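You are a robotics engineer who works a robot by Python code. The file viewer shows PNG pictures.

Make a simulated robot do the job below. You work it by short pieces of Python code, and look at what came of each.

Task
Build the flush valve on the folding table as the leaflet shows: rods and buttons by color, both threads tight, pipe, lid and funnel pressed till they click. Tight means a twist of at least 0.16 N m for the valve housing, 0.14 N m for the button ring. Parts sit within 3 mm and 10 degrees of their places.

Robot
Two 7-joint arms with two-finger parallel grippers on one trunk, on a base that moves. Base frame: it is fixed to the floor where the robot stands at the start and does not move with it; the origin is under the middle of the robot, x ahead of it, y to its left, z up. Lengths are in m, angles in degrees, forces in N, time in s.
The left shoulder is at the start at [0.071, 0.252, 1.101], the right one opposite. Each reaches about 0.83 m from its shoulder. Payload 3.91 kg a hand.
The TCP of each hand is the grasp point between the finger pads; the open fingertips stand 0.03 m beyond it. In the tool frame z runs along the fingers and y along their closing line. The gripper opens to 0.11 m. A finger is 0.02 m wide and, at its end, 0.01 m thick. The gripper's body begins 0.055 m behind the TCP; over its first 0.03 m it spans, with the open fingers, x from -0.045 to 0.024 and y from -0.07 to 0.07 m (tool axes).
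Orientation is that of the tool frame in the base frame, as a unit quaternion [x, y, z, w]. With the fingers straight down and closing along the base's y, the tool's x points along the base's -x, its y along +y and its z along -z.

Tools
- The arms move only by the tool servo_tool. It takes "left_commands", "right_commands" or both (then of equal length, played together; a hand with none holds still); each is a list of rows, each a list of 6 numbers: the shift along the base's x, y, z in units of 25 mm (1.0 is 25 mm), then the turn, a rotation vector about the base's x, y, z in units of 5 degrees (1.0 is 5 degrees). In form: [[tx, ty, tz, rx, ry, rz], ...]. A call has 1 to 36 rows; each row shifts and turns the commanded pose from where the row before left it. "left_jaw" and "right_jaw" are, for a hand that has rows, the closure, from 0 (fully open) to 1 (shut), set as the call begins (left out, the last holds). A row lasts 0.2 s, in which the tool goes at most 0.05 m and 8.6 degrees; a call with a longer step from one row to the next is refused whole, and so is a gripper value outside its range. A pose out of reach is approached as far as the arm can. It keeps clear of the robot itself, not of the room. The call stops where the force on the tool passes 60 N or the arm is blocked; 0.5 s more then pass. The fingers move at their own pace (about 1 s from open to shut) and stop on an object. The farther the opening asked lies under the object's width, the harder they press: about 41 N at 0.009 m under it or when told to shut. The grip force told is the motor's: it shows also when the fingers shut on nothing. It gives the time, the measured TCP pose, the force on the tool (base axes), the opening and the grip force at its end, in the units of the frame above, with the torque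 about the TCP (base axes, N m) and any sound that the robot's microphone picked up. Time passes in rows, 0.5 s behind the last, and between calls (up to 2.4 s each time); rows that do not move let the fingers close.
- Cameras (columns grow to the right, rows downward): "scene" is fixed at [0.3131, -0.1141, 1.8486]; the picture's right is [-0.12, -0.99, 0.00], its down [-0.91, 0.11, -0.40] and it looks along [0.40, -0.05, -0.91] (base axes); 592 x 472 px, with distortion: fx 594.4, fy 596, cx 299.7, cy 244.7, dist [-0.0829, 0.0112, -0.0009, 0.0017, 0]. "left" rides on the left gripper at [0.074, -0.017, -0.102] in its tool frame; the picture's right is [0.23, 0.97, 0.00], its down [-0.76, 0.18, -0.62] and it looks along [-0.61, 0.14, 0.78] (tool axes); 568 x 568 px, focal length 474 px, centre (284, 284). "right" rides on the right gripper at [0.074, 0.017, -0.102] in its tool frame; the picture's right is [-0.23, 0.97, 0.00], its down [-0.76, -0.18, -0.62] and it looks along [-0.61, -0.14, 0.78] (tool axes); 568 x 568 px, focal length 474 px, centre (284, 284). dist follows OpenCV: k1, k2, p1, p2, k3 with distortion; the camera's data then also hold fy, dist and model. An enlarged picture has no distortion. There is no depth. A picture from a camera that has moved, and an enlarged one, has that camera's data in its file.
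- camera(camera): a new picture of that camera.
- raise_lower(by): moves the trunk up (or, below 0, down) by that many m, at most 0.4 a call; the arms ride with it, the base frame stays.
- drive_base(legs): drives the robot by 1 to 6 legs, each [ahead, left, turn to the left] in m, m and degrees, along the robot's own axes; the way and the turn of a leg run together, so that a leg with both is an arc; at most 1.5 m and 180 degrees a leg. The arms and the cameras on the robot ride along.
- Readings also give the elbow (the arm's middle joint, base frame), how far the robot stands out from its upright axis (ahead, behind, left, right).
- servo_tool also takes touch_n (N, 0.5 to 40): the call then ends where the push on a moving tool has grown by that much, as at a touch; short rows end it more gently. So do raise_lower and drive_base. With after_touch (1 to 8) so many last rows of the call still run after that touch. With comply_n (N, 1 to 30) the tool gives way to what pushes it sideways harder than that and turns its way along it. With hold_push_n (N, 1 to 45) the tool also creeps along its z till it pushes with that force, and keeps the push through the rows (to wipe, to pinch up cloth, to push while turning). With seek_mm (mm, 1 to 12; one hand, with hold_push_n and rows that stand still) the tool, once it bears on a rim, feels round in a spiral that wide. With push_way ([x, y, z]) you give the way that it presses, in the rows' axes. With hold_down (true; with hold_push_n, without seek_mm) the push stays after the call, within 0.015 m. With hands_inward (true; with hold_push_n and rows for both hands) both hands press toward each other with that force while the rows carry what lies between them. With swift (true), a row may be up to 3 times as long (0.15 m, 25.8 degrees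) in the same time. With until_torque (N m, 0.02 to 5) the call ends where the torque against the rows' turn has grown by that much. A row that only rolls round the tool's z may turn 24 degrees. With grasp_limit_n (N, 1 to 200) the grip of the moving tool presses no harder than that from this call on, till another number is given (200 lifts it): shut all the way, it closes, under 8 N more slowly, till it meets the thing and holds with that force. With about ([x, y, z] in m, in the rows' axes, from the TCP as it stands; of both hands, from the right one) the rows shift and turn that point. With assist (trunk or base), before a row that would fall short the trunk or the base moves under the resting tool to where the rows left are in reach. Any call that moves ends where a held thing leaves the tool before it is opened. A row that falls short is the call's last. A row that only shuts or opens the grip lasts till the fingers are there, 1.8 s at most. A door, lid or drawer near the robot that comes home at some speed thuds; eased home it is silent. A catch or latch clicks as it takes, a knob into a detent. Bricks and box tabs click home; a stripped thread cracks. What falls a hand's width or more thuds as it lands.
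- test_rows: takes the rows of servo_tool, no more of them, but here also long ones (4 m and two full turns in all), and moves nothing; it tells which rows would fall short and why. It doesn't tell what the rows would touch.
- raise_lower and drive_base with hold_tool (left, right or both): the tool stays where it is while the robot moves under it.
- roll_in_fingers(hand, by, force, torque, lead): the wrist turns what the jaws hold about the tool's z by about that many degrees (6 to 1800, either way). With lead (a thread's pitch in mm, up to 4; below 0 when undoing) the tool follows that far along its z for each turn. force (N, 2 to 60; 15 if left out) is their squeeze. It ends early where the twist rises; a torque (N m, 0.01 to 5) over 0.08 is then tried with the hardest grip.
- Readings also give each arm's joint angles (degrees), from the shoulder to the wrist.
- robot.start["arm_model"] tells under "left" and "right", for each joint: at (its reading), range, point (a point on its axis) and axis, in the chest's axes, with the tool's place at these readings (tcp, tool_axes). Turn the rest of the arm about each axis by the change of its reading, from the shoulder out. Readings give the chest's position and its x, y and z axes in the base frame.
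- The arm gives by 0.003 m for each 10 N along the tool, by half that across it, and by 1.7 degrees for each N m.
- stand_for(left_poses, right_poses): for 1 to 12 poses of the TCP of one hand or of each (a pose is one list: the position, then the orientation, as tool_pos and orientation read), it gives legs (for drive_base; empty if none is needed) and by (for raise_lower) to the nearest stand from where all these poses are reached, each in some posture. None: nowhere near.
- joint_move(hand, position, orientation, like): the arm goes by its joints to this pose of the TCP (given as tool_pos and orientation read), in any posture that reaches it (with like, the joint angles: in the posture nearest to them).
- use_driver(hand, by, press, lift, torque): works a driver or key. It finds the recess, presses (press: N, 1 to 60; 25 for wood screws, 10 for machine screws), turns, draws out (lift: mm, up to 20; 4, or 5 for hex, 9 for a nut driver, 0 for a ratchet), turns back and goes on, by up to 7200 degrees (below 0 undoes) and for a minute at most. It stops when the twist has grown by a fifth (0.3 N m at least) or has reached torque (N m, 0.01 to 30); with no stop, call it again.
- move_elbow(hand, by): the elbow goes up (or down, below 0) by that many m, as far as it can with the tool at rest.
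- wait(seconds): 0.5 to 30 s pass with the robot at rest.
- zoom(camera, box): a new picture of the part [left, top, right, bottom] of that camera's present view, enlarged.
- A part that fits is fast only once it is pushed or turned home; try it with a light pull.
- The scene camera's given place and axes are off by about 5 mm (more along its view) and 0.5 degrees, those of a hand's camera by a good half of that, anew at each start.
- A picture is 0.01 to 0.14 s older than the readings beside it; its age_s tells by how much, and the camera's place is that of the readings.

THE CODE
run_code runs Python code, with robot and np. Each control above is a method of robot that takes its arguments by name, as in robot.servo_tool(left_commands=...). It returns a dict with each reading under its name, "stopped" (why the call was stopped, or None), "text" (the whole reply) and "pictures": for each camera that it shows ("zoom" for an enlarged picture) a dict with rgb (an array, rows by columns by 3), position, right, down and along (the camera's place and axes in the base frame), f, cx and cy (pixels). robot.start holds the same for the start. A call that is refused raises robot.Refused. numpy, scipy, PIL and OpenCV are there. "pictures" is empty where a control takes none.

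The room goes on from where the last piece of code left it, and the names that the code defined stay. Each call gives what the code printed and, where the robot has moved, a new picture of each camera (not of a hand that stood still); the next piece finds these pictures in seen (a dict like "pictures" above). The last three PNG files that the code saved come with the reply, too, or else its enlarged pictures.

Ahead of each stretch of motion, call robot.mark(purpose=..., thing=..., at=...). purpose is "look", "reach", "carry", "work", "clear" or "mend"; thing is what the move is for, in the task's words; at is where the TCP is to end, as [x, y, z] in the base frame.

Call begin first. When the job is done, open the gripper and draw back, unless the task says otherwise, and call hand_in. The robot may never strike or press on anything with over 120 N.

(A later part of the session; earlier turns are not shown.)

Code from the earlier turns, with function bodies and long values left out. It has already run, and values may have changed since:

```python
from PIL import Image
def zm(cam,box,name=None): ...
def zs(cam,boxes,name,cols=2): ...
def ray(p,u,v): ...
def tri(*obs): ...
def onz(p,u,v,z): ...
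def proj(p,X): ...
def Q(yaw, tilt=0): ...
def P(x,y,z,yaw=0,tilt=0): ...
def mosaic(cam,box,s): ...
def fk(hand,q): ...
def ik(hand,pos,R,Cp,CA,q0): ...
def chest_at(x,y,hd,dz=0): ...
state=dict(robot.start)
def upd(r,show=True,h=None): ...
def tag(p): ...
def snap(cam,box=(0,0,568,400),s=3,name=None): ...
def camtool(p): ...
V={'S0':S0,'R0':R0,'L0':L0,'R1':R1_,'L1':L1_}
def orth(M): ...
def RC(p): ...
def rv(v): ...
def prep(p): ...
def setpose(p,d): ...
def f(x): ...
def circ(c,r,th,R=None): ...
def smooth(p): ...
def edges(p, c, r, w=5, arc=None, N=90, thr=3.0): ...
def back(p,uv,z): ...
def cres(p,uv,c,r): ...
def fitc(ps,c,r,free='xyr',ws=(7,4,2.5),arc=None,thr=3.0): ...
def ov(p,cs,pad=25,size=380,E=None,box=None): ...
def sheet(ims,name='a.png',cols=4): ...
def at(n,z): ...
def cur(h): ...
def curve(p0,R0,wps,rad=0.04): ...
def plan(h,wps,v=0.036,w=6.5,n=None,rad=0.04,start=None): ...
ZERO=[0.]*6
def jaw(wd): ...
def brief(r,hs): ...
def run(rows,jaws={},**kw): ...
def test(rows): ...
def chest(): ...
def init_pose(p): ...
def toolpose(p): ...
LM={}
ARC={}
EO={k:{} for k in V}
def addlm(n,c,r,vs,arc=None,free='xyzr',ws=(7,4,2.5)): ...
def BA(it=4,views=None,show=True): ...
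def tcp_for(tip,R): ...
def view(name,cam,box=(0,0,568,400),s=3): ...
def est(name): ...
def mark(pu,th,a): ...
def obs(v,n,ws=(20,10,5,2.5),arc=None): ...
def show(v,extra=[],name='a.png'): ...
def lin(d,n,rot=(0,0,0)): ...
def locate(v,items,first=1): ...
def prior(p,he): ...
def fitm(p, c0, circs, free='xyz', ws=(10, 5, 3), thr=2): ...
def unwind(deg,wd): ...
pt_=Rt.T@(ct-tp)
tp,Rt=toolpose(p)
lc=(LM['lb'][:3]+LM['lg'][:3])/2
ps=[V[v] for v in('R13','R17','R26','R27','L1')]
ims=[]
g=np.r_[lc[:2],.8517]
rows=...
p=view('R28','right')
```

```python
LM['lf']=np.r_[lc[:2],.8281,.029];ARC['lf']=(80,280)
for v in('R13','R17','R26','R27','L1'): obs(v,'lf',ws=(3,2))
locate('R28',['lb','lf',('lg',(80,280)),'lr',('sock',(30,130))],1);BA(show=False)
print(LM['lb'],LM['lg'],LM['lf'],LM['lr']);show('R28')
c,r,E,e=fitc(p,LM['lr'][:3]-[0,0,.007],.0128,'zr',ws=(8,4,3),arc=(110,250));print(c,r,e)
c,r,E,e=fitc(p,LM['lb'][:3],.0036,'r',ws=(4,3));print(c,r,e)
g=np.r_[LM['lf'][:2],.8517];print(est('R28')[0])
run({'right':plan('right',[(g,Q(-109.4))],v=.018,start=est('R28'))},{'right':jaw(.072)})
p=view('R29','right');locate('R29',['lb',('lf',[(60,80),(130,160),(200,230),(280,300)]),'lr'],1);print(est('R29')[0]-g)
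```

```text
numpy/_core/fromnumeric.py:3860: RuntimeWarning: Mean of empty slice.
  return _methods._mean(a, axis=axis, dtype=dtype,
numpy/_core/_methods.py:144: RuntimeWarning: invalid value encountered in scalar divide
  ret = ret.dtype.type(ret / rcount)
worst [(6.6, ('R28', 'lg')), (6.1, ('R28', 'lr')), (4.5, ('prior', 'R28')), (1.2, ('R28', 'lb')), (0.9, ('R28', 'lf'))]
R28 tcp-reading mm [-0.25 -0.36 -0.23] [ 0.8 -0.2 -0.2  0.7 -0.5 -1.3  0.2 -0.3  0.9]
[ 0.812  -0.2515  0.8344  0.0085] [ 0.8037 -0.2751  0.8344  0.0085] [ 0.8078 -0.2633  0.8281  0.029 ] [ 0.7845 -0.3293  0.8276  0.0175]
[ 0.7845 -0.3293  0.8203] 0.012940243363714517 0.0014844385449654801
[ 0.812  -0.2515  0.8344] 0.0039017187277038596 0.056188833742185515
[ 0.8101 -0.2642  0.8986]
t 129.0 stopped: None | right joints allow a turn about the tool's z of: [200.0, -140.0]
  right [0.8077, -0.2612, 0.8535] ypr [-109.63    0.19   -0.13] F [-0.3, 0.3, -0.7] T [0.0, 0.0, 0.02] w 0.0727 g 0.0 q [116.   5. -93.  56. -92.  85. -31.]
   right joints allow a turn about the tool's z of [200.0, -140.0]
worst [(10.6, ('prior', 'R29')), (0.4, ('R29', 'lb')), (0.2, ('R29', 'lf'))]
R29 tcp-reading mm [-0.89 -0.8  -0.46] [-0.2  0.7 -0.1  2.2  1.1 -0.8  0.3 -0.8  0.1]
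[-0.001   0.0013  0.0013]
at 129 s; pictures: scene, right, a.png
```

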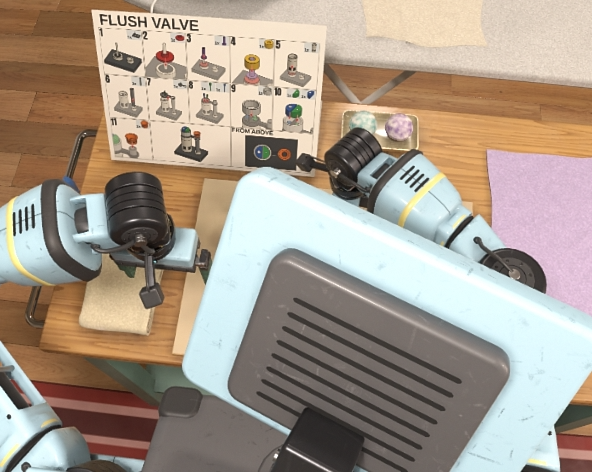

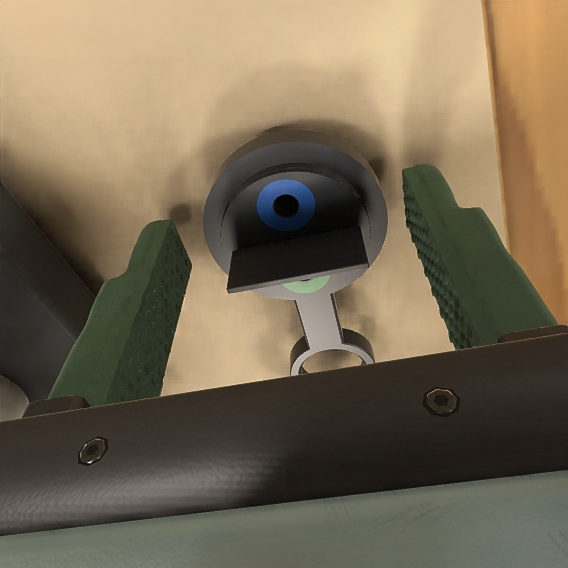

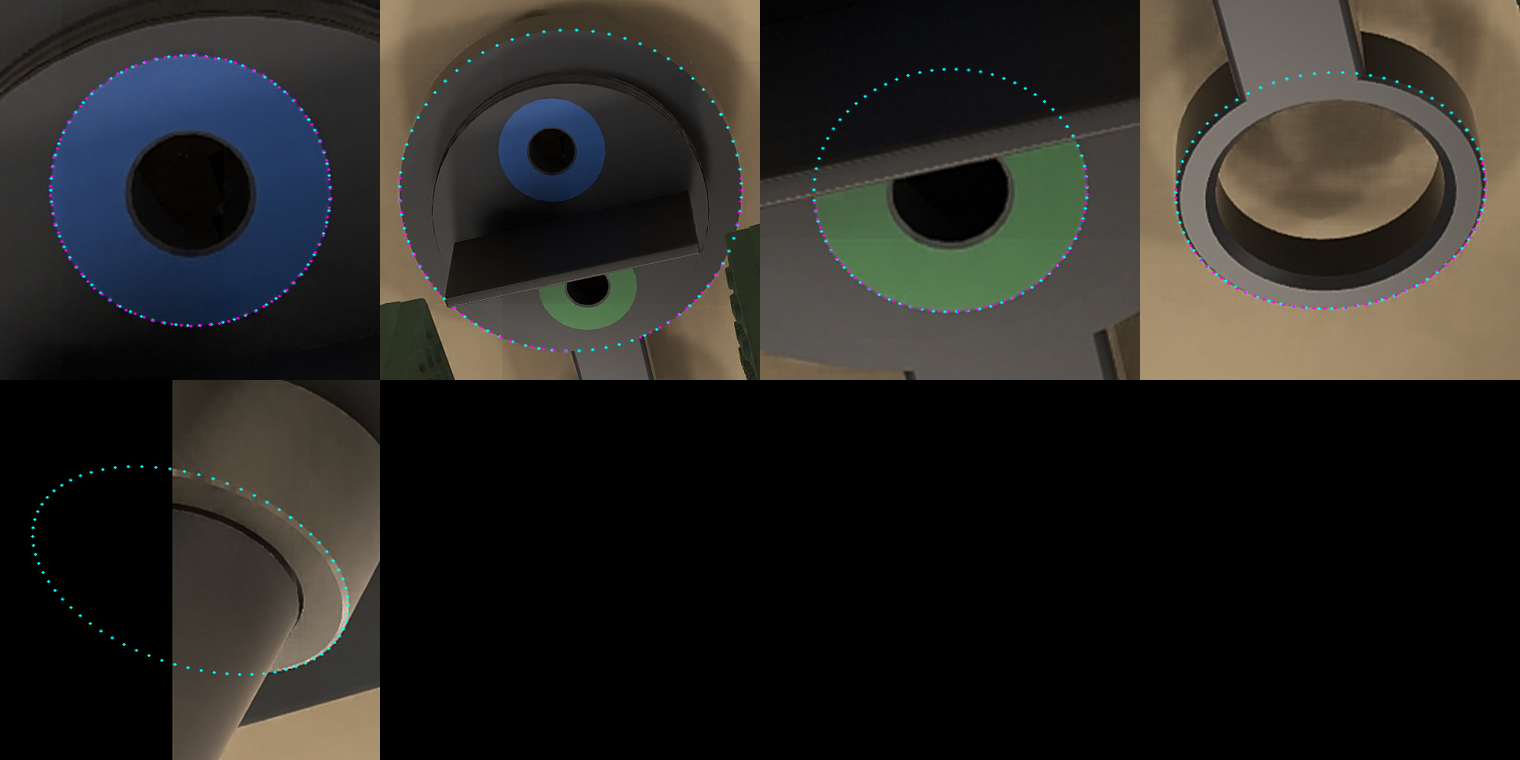

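```python
d=g-est('R29')[0]
r=run({'right':lin(d,1)+[ZERO]*2},{'right':1.0},grasp_limit_n=40)
assert .054<r['right_gripper_width']<.06
p=view('R30','right');Image.fromarray(p['rgb']).save('c.png')
yawT=np.degrees(np.arctan2(*(LM['sock'][:2]-LM['seatb'][:2])[::-1]));print(yawT)
g=np.r_[LM['seatb'][:2],1.02];mark('carry','lid',[g[0],g[1],.979])
p0=np.r_[LM['lf'][:2],.8517]
run({'right':plan('right',[(np.r_[p0[:2]-[.008,0],1.04],Q(-107)),(g+[0,0,.016],Q(yawT)),(g,Q(yawT))],rad=0.04,v=.032,start=(p0,cur('right')[1]))})
p=view('R31','right');Image.fromarray(p['rgb']).save('b.png')
```

```text
t 130.1 stopped: None | right joints allow a turn about the tool's z of: [200.0, -140.0]
  right [0.8074, -0.2646, 0.8529] ypr [-109.22    0.19   -0.13] F [0.5, 0.1, 0.6] T [-0.01, 0.02, -0.02] w 0.0569 g 41.0 q [116.   5. -93.  56. -92.  85. -32.]
   right_mean force [-0.15, -0.06, 0.73]
   right joints allow a turn about the tool's z of [200.0, -140.0]
-102.27531092138194
t 133.2 stopped: None | right joints allow a turn about the tool's z of: [200.0, -160.0]
  right [0.676, -0.1896, 1.0208] ypr [-102.59   -0.47   -0.21] F [1.1, 0.2, 0.2] T [0.0, 0.02, 0.05] w 0.0569 g 41.2 q [132.  10. -85.  90. -78.  97. -10.]
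   right joints allow a turn about the tool's z of [200.0, -160.0]
at 133 s; pictures: scene, right, c.png, b.png
```

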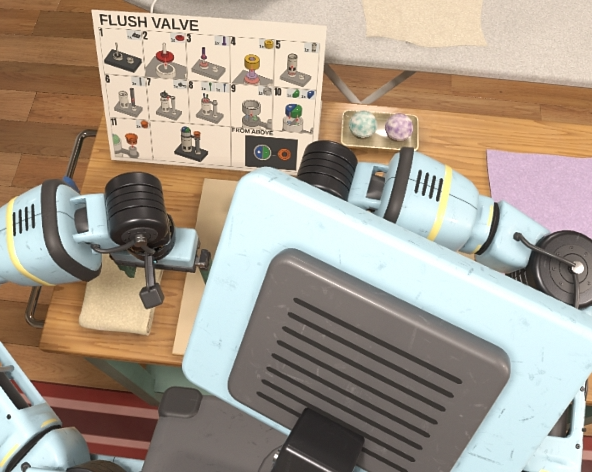

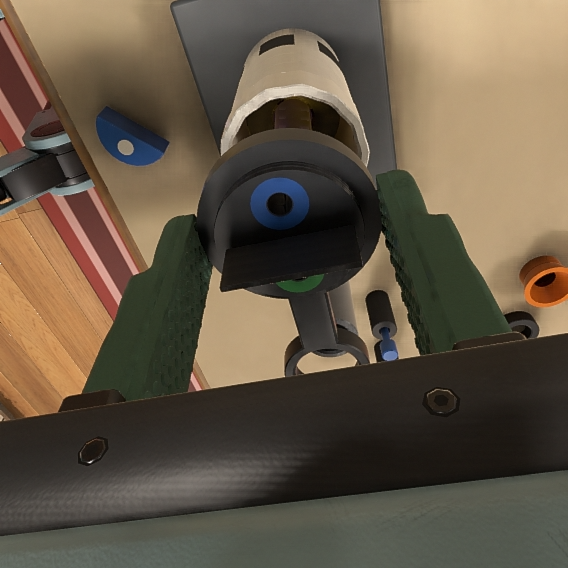

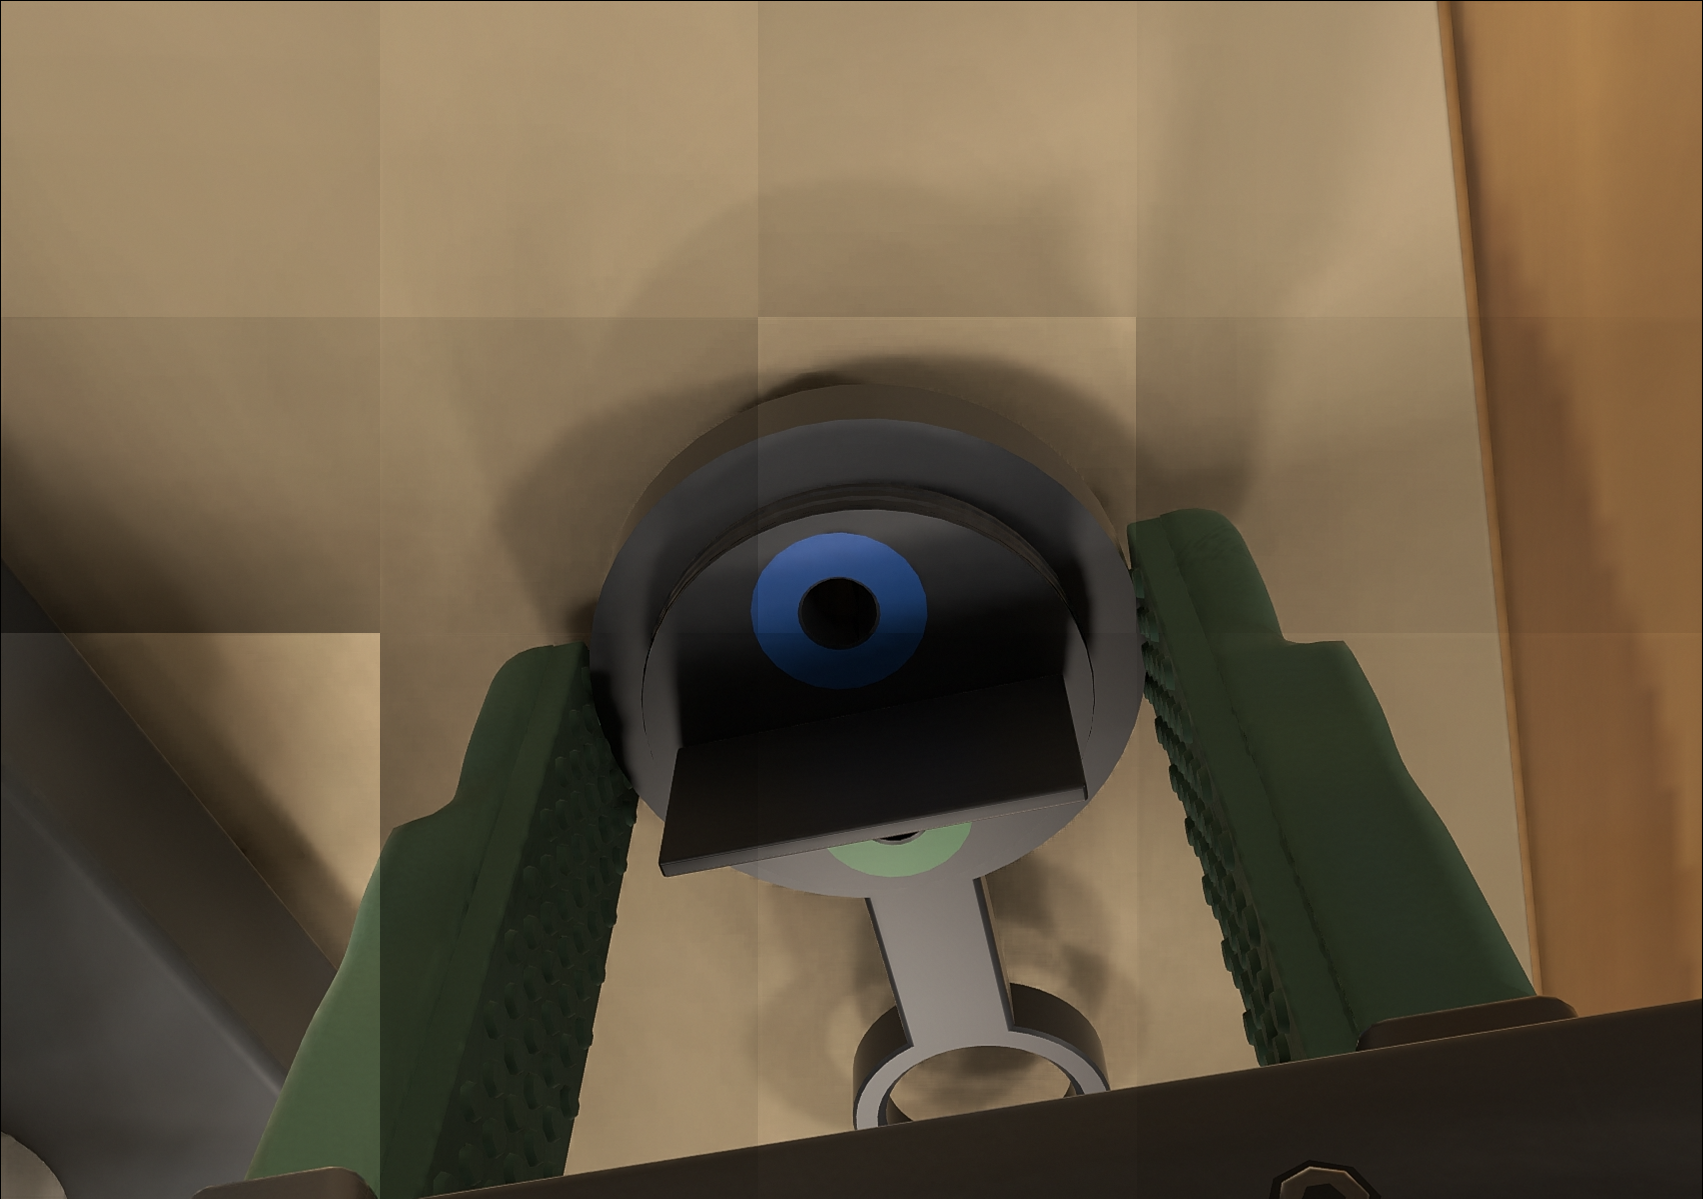

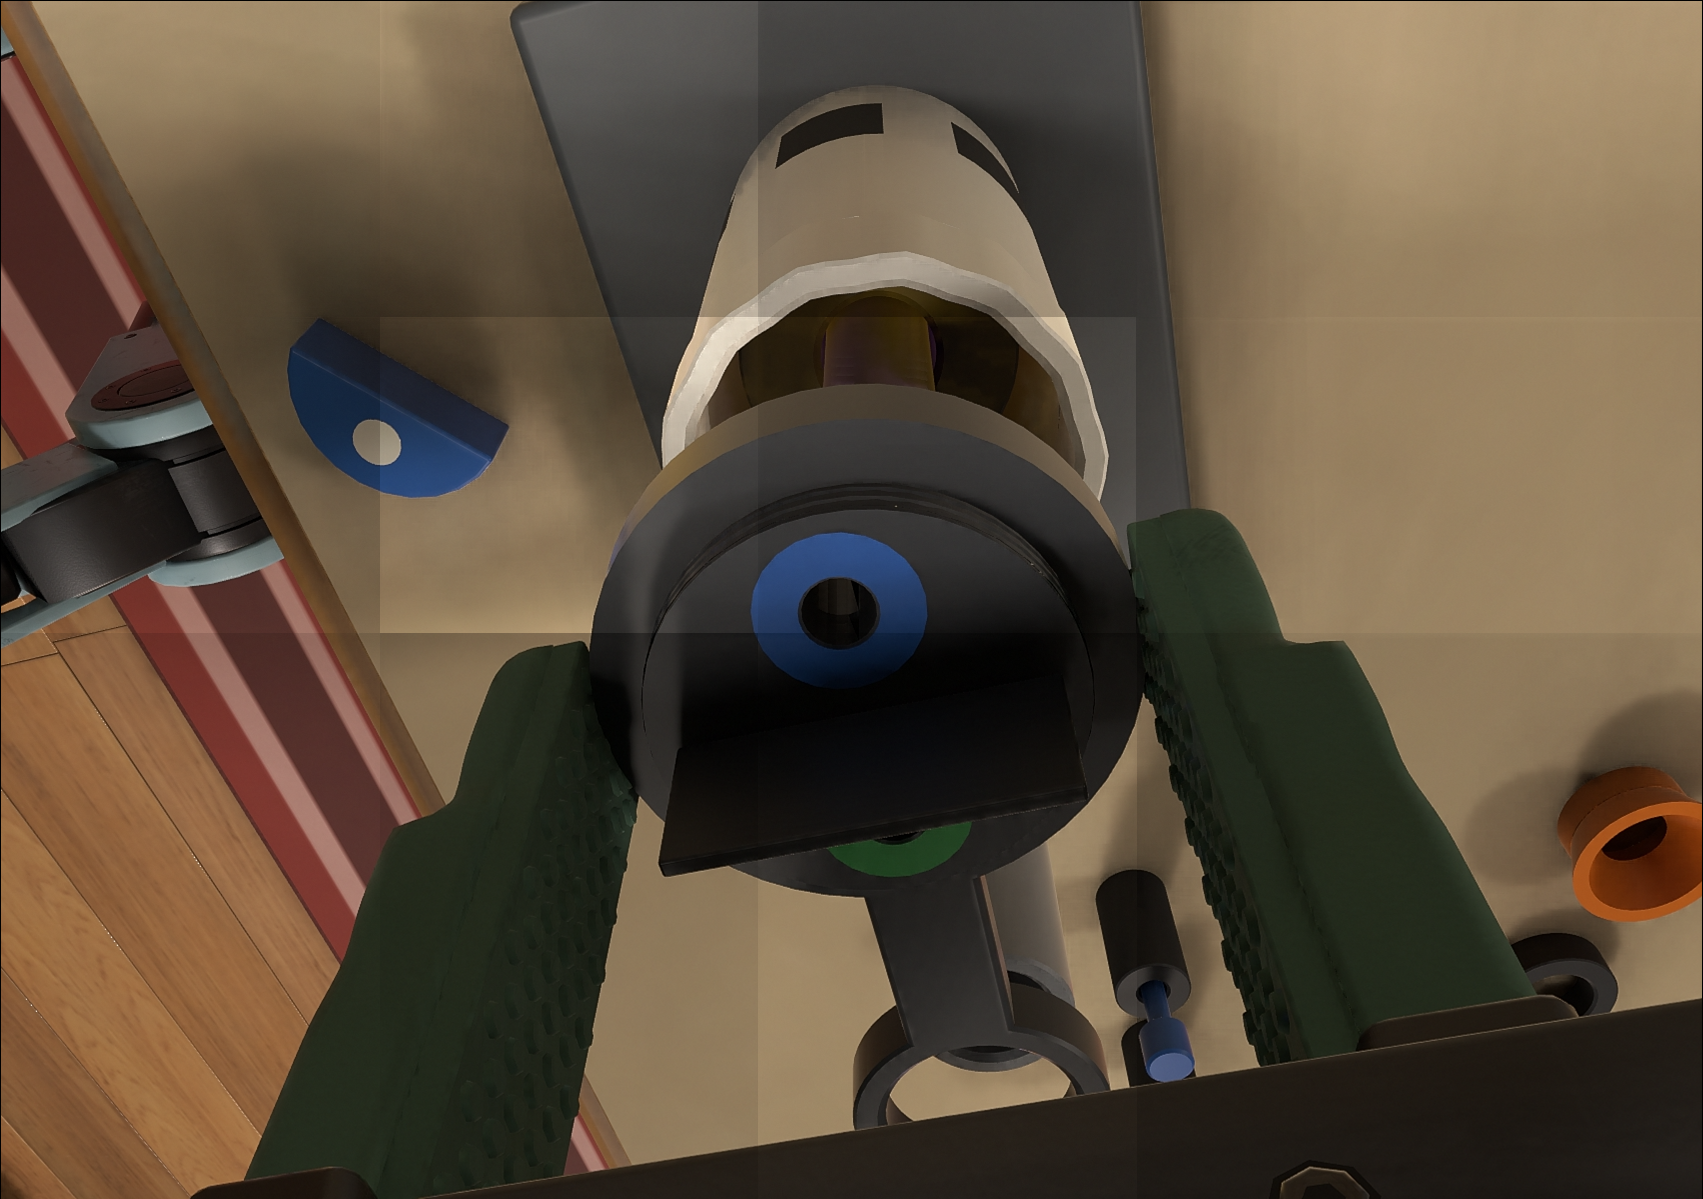

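```python
q=V['R30'];locate('R30',['lb',('lf',[(60,75),(140,165),(200,225),(285,300)]),('lg',(130,230))],1)
tq,Rq=toolpose(q)
cf,i0=fitm(q,LM['lf'][:3],[(0,.029,[(-50,50),(140,165),(200,225)]),(-.0088,.029,(-50,50))],'xy',ws=(6,3))
cr,i1=fitm(q,LM['lr'][:3],[(0,.0175,[(75,100),(260,285)]),(-.008,.0175,[(35,70),(290,325)])],'xy',ws=(8,4,3))
cf_,cr_=Rq.T@(cf-tq),Rq.T@(cr-tq);print(np.linalg.norm((cf-cr)[:2]))
locate('R31',['bdot',('fun',(20,200)),'brod'],1)
chb,i2=fitm(p,np.r_[LM['seatb'][:2],.8368],[(0,.029,(-70,70))],'xy',ws=(6,3))
cht,i3=fitm(p,np.r_[LM['seatb'][:2],.9458],[(0,.0294,(-90,90))],'xy',ws=(8,5))
cpt,i4=fitm(p,np.r_[LM['sock'][:2],.9757],[(0,.012,(150,210)),(0,.012,(35,80))],'xy',ws=(8,4))
tp,Rt=toolpose(p);print('lid',tp+Rt@cf_,'ring',tp+Rt@cr_,LM['seatb'],LM['sock'],Rt[:,2],Rt@Rq.T@[0,0,1])
ims=[i0,i1,i2,i3,i4]
for v in('R26','R27'):
    c,i=fitm(V[v],np.r_[LM['seatb'][:2],.9458],[(0,.0294,(90,270))],'xy',ws=(8,6));ims.append(i)
show('R31',ims)
```

```text
worst [(5.9, ('prior', 'R30')), (0.6, ('R30', 'lf')), (0.5, ('R30', 'lb')), (0.1, ('R30', 'lg'))]
R30 tcp-reading mm [ 0.6   1.03 -0.19] [-0.2  0.1 -0.5  1.2 -1.1 -0.7  0.2 -0.2  0.4]
fit [ 807.82 -263.36  828.09] in tool [ 0.23 -0.18 24.62] res 0.019
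fit [ 784.53 -329.4   827.55] in tool [-69.79  -0.38  25.41] res 0.026
0.0700234025176791
worst [(7.5, ('prior', 'R31')), (1.0, ('R31', 'brod')), (0.4, ('R31', 'bdot')), (0.3, ('R31', 'fun'))]
R31 tcp-reading mm [1.65 0.5  0.16] [-0.3 -1.   0.  -0.6 -0.  -0.8  0.6  0.3  0.4]
fit [ 679.71 -189.18  836.8 ] in tool [ -1.08   2.38 184.15] res 0.034
fit [ 679.7  -189.38  945.8 ] in tool [-0.42  2.2  75.15] res 0.23
fit [ 664.65 -258.07  975.7 ] in tool [-70.51   2.43  44.7 ] res 0.023
lid [ 0.6775 -0.1886  0.9963] ring [ 0.6621 -0.2569  0.995 ] [ 0.6797 -0.1891  0.8363  0.025 ] [ 0.6648 -0.2575  0.8537  0.017 ] [-0.0001  0.0081 -1.    ] [-0.0029 -0.0112  0.9999]
fit [ 679.81 -189.08  945.8 ] in tool [26.76 64.43 58.33] res 0.192
fit [ 679.9  -189.04  945.8 ] in tool [26.07 64.65 31.48] res 0.151
at 133 s; pictures: a.png
```

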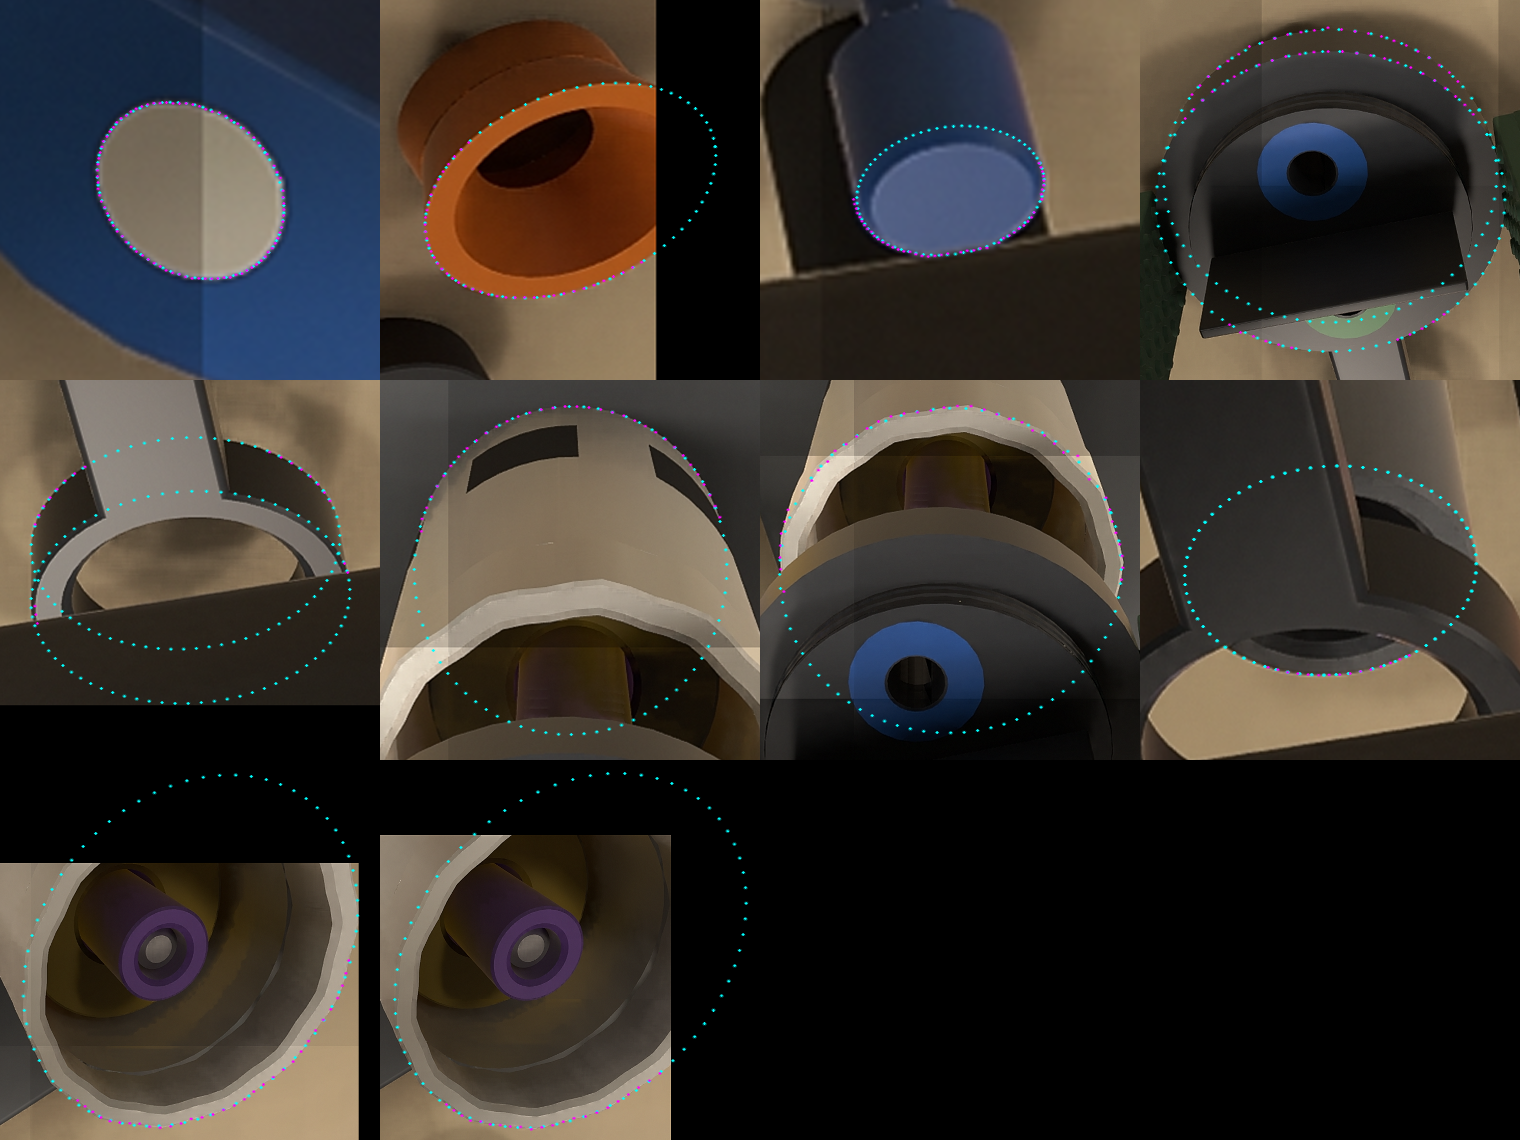

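```python
r=run({'right':lin([.0023,-.0004,-.005],1,(-.6,.15,.35))+lin([0,0,-.024],6)+lin([0,0,-.016],8)},touch_n=7,comply_n=2)
p=view('R32','right');Image.fromarray(p['rgb']).save('b.png')
```

```text
t 136.6 stopped: stopped in row 15 (right hand): the force on the tool changed by as much as was asked; the commanded pose now lies on the row's line, as far along as the tool got | right joints allow a turn about the tool's z of: [210.0, -160.0] / stopped in row 15 (right hand): the force on the tool changed by as much as was asked; the commanded pose now lies on the row's line, as far along as the tool got
  right [0.6788, -0.1891, 0.9813] ypr [-102.02    0.34   -0.13] F [0.0, -0.1, 0.6] T [0.0, -0.01, -0.03] w 0.0569 g 41.5 q [128.  10. -88.  91. -82.  94. -10.]
   right joints allow a turn about the tool's z of [210.0, -160.0]
at 137 s; pictures: scene, right, b.png
```

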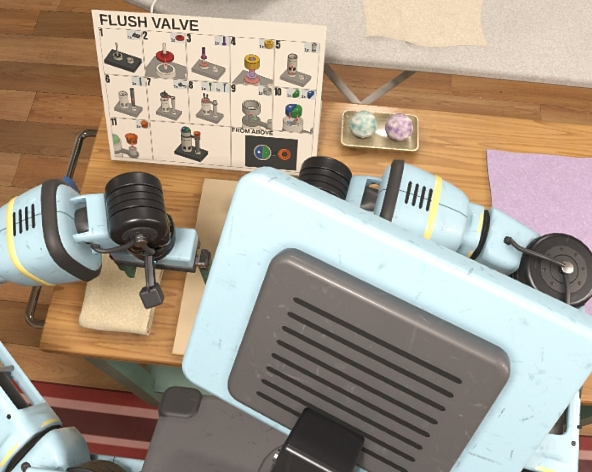

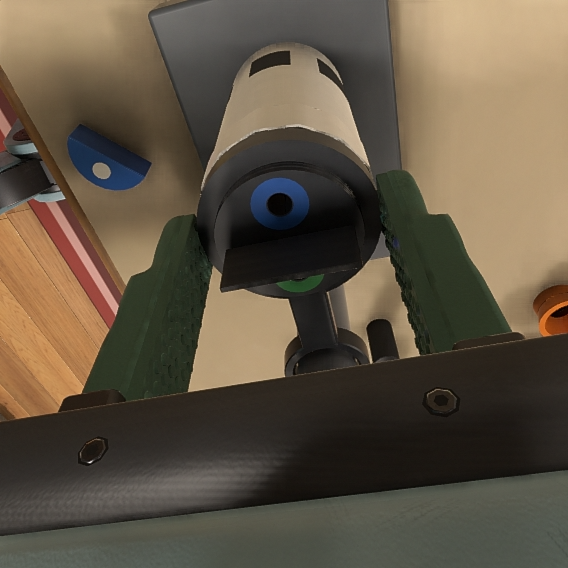

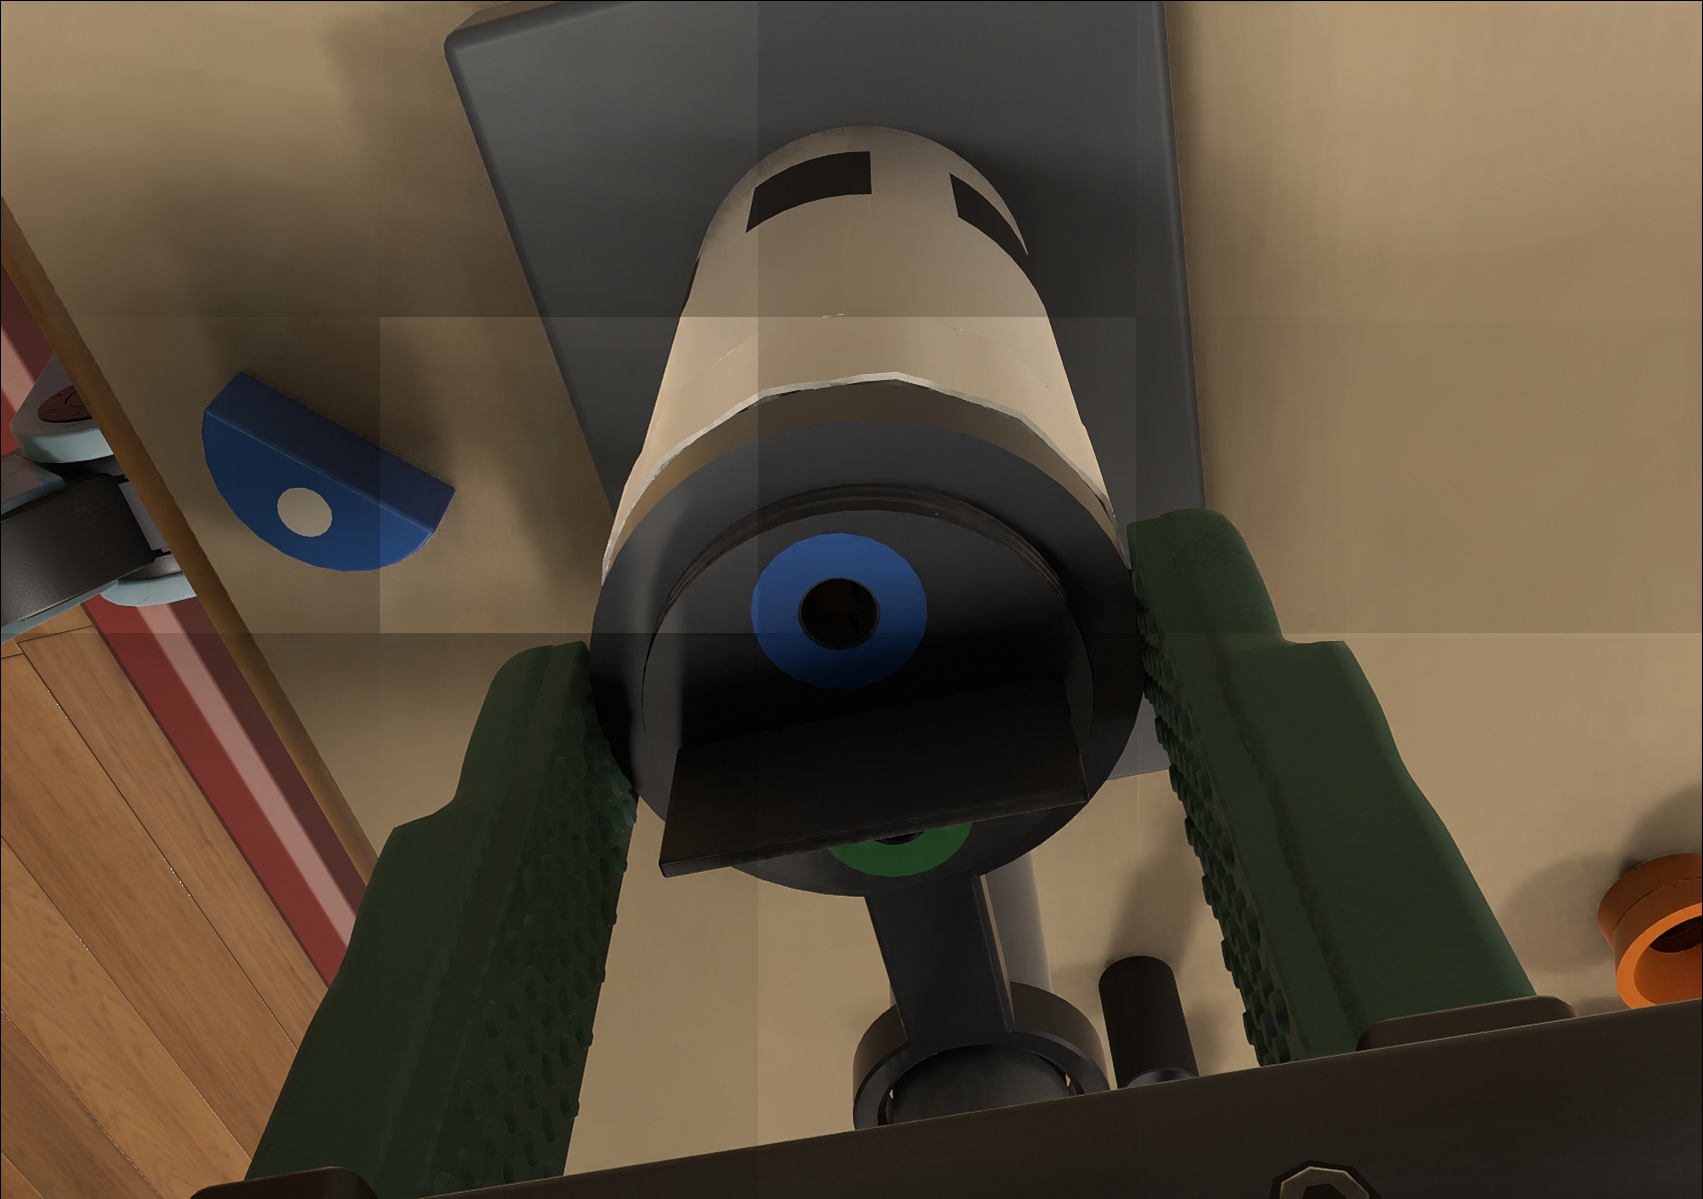

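```python
LM['hb']=np.r_[chb,.029];ARC['hb']=(-70,70);obs('R31','hb',ws=(3,2))
locate('R32',['bdot',('fun',(20,200)),'hb'],1);tp,Rt=toolpose(p);print('lid',tp+Rt@cf_,'ring',tp+Rt@cr_)
mark('work','lid',[.68,-.189,.98])
r=run({'right':lin([0,0,-.007],4)+[ZERO]*2})
```

```text
worst [(3.5, ('prior', 'R32')), (0.6, ('R32', 'bdot')), (0.6, ('R32', 'hb')), (0.1, ('R32', 'fun'))]
R32 tcp-reading mm [ 0.98  0.01 -0.03] [-0.2 -0.3 -0.6 -0.1  0.1  1.2  0.1  0.2  0. ]
lid [ 0.6796 -0.189   0.9566] ring [ 0.6647 -0.2574  0.9563]
t 137.9 stopped: None | right joints allow a turn about the tool's z of: [180.0, -160.0]
  right [0.6787, -0.1889, 0.9811] ypr [-102.02    0.34   -0.13] F [-0.9, -3.8, 12.2] T [-0.02, 0.13, 0.04] w 0.0569 g 40.9 q [128.  10. -88.  91. -82.  94. -10.]
   right_mean force [-0.16, -2.7, 12.29]
   right joints allow a turn about the tool's z of [180.0, -160.0]
at 138 s; pictures: scene
```

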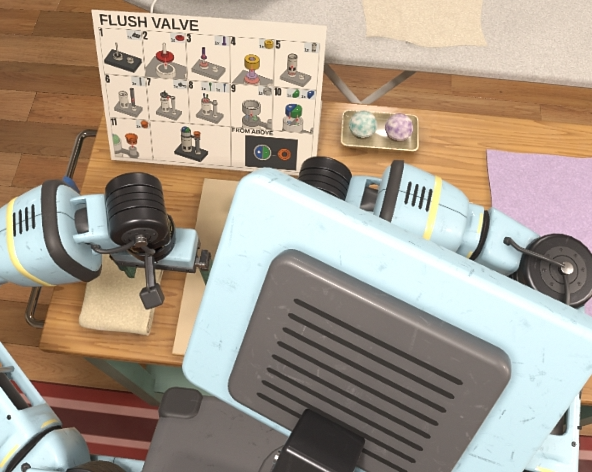

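```python
r=run({'right':lin([0,-.0008,-.0065],4)+[ZERO]*2})
p=view('R33','right');locate('R33',['bdot',('fun',(20,200)),'hb'],1);tp,Rt=toolpose(p);print('lid',tp+Rt@cf_,'ring',tp+Rt@cr_)
Image.fromarray(p['rgb'][300:1199,450:1350]).save('b.png')
```

```text
t 139.2 stopped: None | right joints allow a turn about the tool's z of: [180.0, -160.0] / heard: snap
  right [0.6781, -0.1902, 0.9802] ypr [-102.18    0.14    0.18] F [-1.0, -1.3, 22.6] T [-0.05, 0.09, -0.02] w 0.0569 g 41.3 q [128.  10. -88.  91. -82.  94. -10.]
   right_mean force [0.7, -1.65, 22.59]
   right joints allow a turn about the tool's z of [180.0, -160.0]
worst [(9.6, ('prior', 'R33')), (0.3, ('R33', 'bdot')), (0.2, ('R33', 'hb')), (0.1, ('R33', 'fun'))]
R33 tcp-reading mm [ 1.54  0.71 -0.22] [-0.2 -0.2  0.2 -0.9  1.5 -0.8  0.9 -0.3 -0.7]
lid [ 0.6796 -0.1893  0.9554] ring [ 0.6646 -0.2577  0.9548]
at 139 s; pictures: scene, b.png
```

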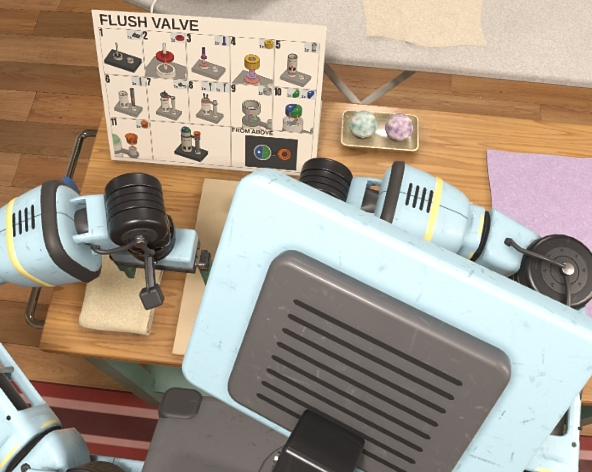

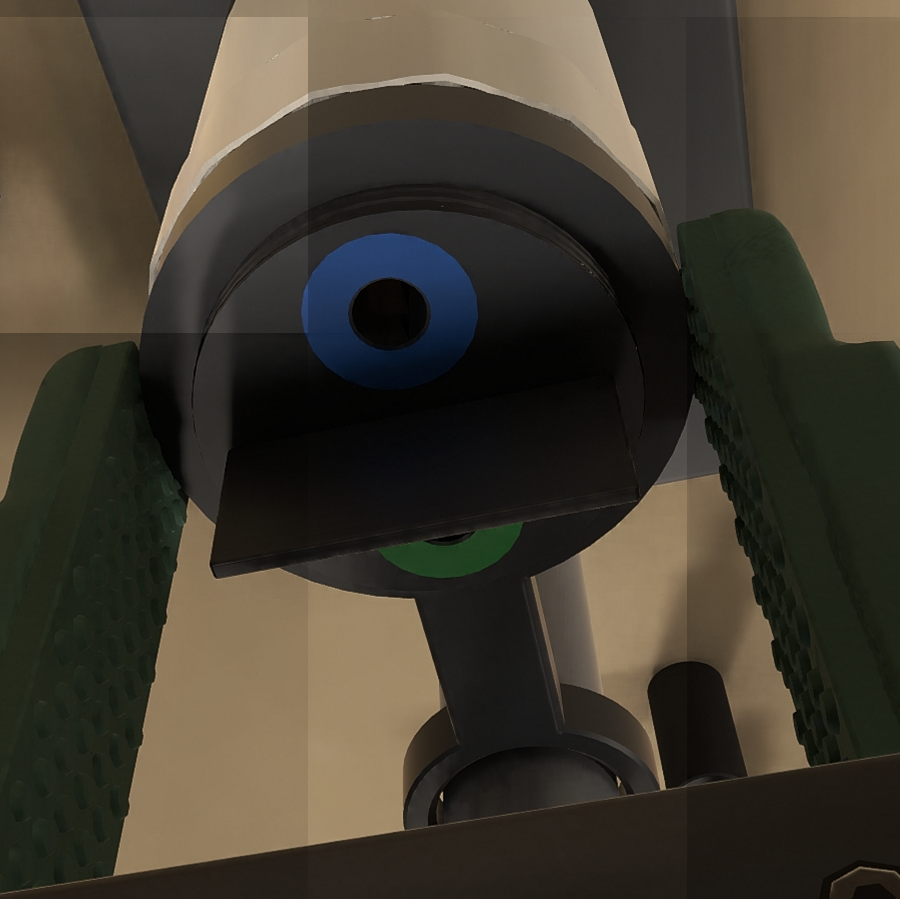

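```python
r=run({'right':lin([0,.0007,.0125],4)+[ZERO]*3})
print(LM['brod'],LM['grod'])
ims=[]
for n,vs in(('brod','R3 R4 R9 R16 R10 R26'),('grod','R3 R15 R10 R26 R27')):
    ps=[V[v] for v in vs.split()];c0=LM[n][:3]
    for z,r,arc,fr in[(c0[2]-.0108,.006,(-60,60),'z'),(.8505,.010,[(70,130),(230,290)],'xyzr')]:
        c,r,E,e=fitc(ps,np.r_[c0[:2],z],r,fr,arc=arc,ws=(8,5,2.5));print(n,c,r,e);ims.append(ov(ps[2 if n=='brod' else 0],[(c,r)],E=E[2 if n=='brod' else 0],pad=60))
ims.append(ov(V['R16'],[(np.r_[LM['brod'][:2],z],.003) for z in(.852,.858)],pad=60))
sheet(ims)
```

```text
t 140.7 stopped: None | right joints allow a turn about the tool's z of: [210.0, -160.0]
  right [0.6782, -0.19, 0.9803] ypr [-101.93    0.47    0.21] F [-0.3, -1.8, -2.1] T [0.0, -0.14, -0.01] w 0.0569 g 40.9 q [128.  10. -88.  91. -82.  94.  -9.]
   right_mean force [-0.49, -2.32, -2.52]
   right joints allow a turn about the tool's z of [210.0, -160.0]
[ 0.6674 -0.386   0.8773  0.006 ] [ 0.6546 -0.4446  0.8644  0.006 ]
brod [ 0.6674 -0.386   0.8664] 0.006 0.038165675394620166
brod [ 0.6674 -0.386   0.8504] 0.010046312640417839 0.04117180989568394
grod [ 0.6546 -0.4446  0.8534] 0.006 0.05488060360666399
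grod [ 0.6546 -0.4446  0.8505] 0.010041479452573077 0.04774851732073683
at 141 s; pictures: scene, a.png
```

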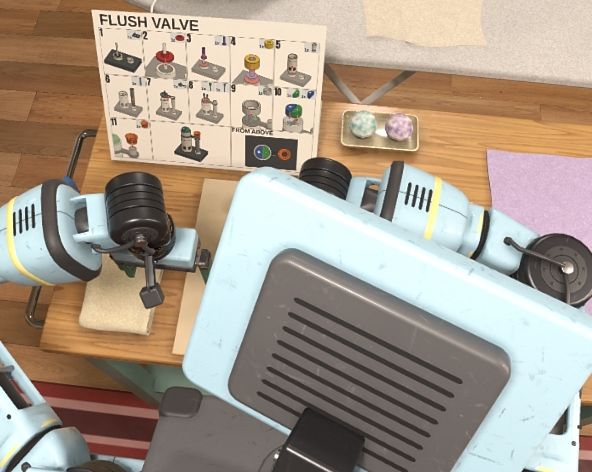

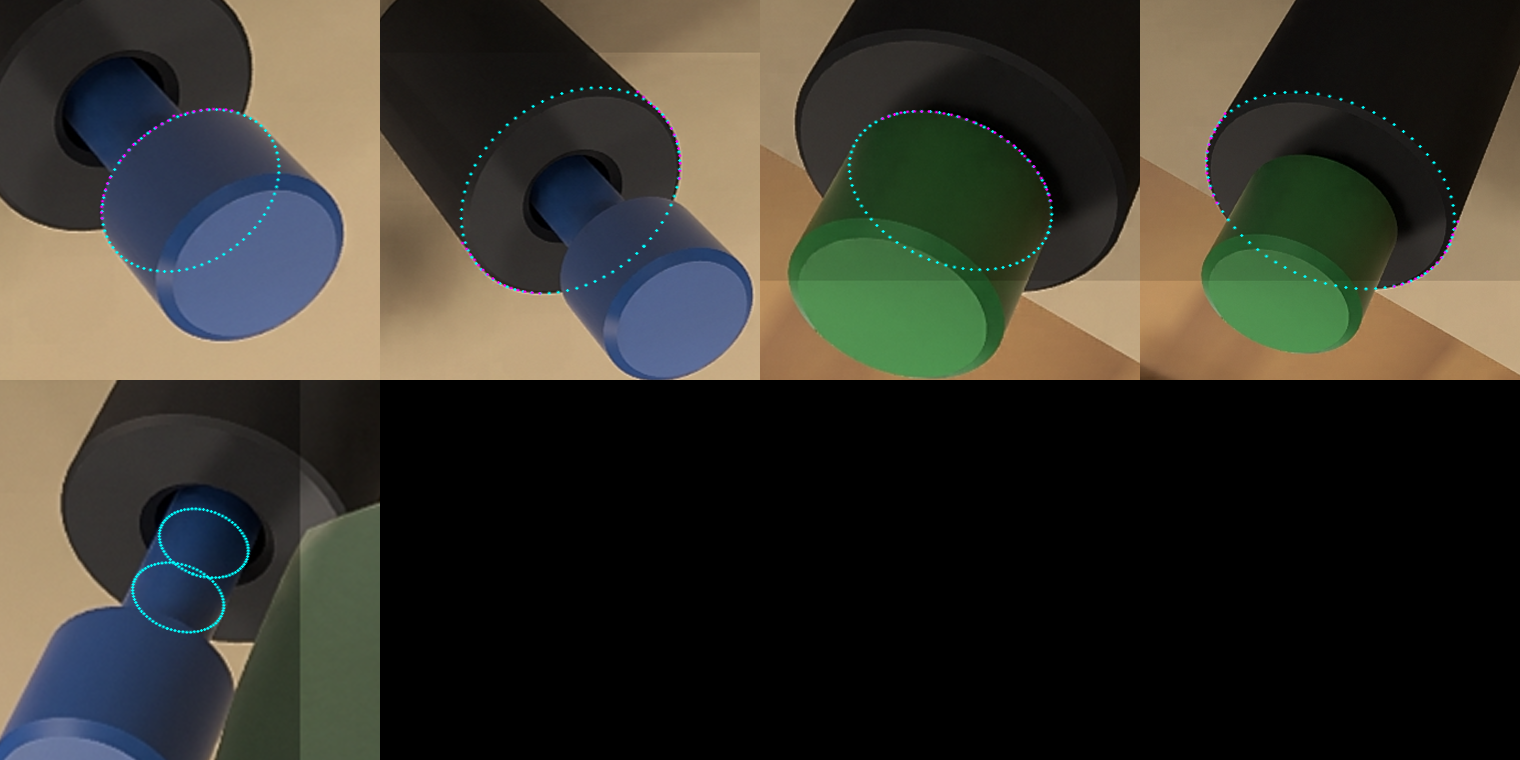

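```python
lidc=np.array([.6796,-.1892,.9554]);ul=np.array([np.cos(np.radians(yawT)),np.sin(np.radians(yawT)),0])
mark('clear','lid',[.68,-.189,1.04])
run({'right':lin([0,0,-.0005],1)},{'right':jaw(.068)})
g=np.r_[LM['grod'][:2],.8862]+ul*.003;mark('reach','green rod',g)
rows=plan('right',[(np.r_[lidc[:2],1.05],Q(yawT)),(np.r_[g[:2],1.035],Q(yawT)),(np.r_[g[:2],.915],Q(yawT))],rad=0.05,start=(np.r_[lidc[:2],.980],cur('right')[1]))
run({'right':rows})
p=view('R34','right');Image.fromarray(p['rgb']).save('b.png')
```

```text
t 141.3 stopped: None | right joints allow a turn about the tool's z of: [210.0, -160.0]
  right [0.6781, -0.1877, 0.9822] ypr [-101.93    0.38    0.28] F [-1.1, 0.0, -0.1] T [0.04, -0.02, -0.01] w 0.0679 g 0.1 q [128.  10. -88.  91. -82.  94.  -9.]
   right joints allow a turn about the tool's z of [210.0, -160.0]
t 144.5 stopped: None | right joints allow a turn about the tool's z of: [200.0, -130.0]
  right [0.6534, -0.4491, 0.9134] ypr [-102.5    -0.13   -0.34] F [0.0, -0.3, 1.2] T [0.02, -0.02, 0.04] w 0.0679 g 0.0 q [119.  49. -88. 104. -90.  92. -34.]
   right joints allow a turn about the tool's z of [200.0, -130.0]
at 145 s; pictures: scene, right, b.png
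```

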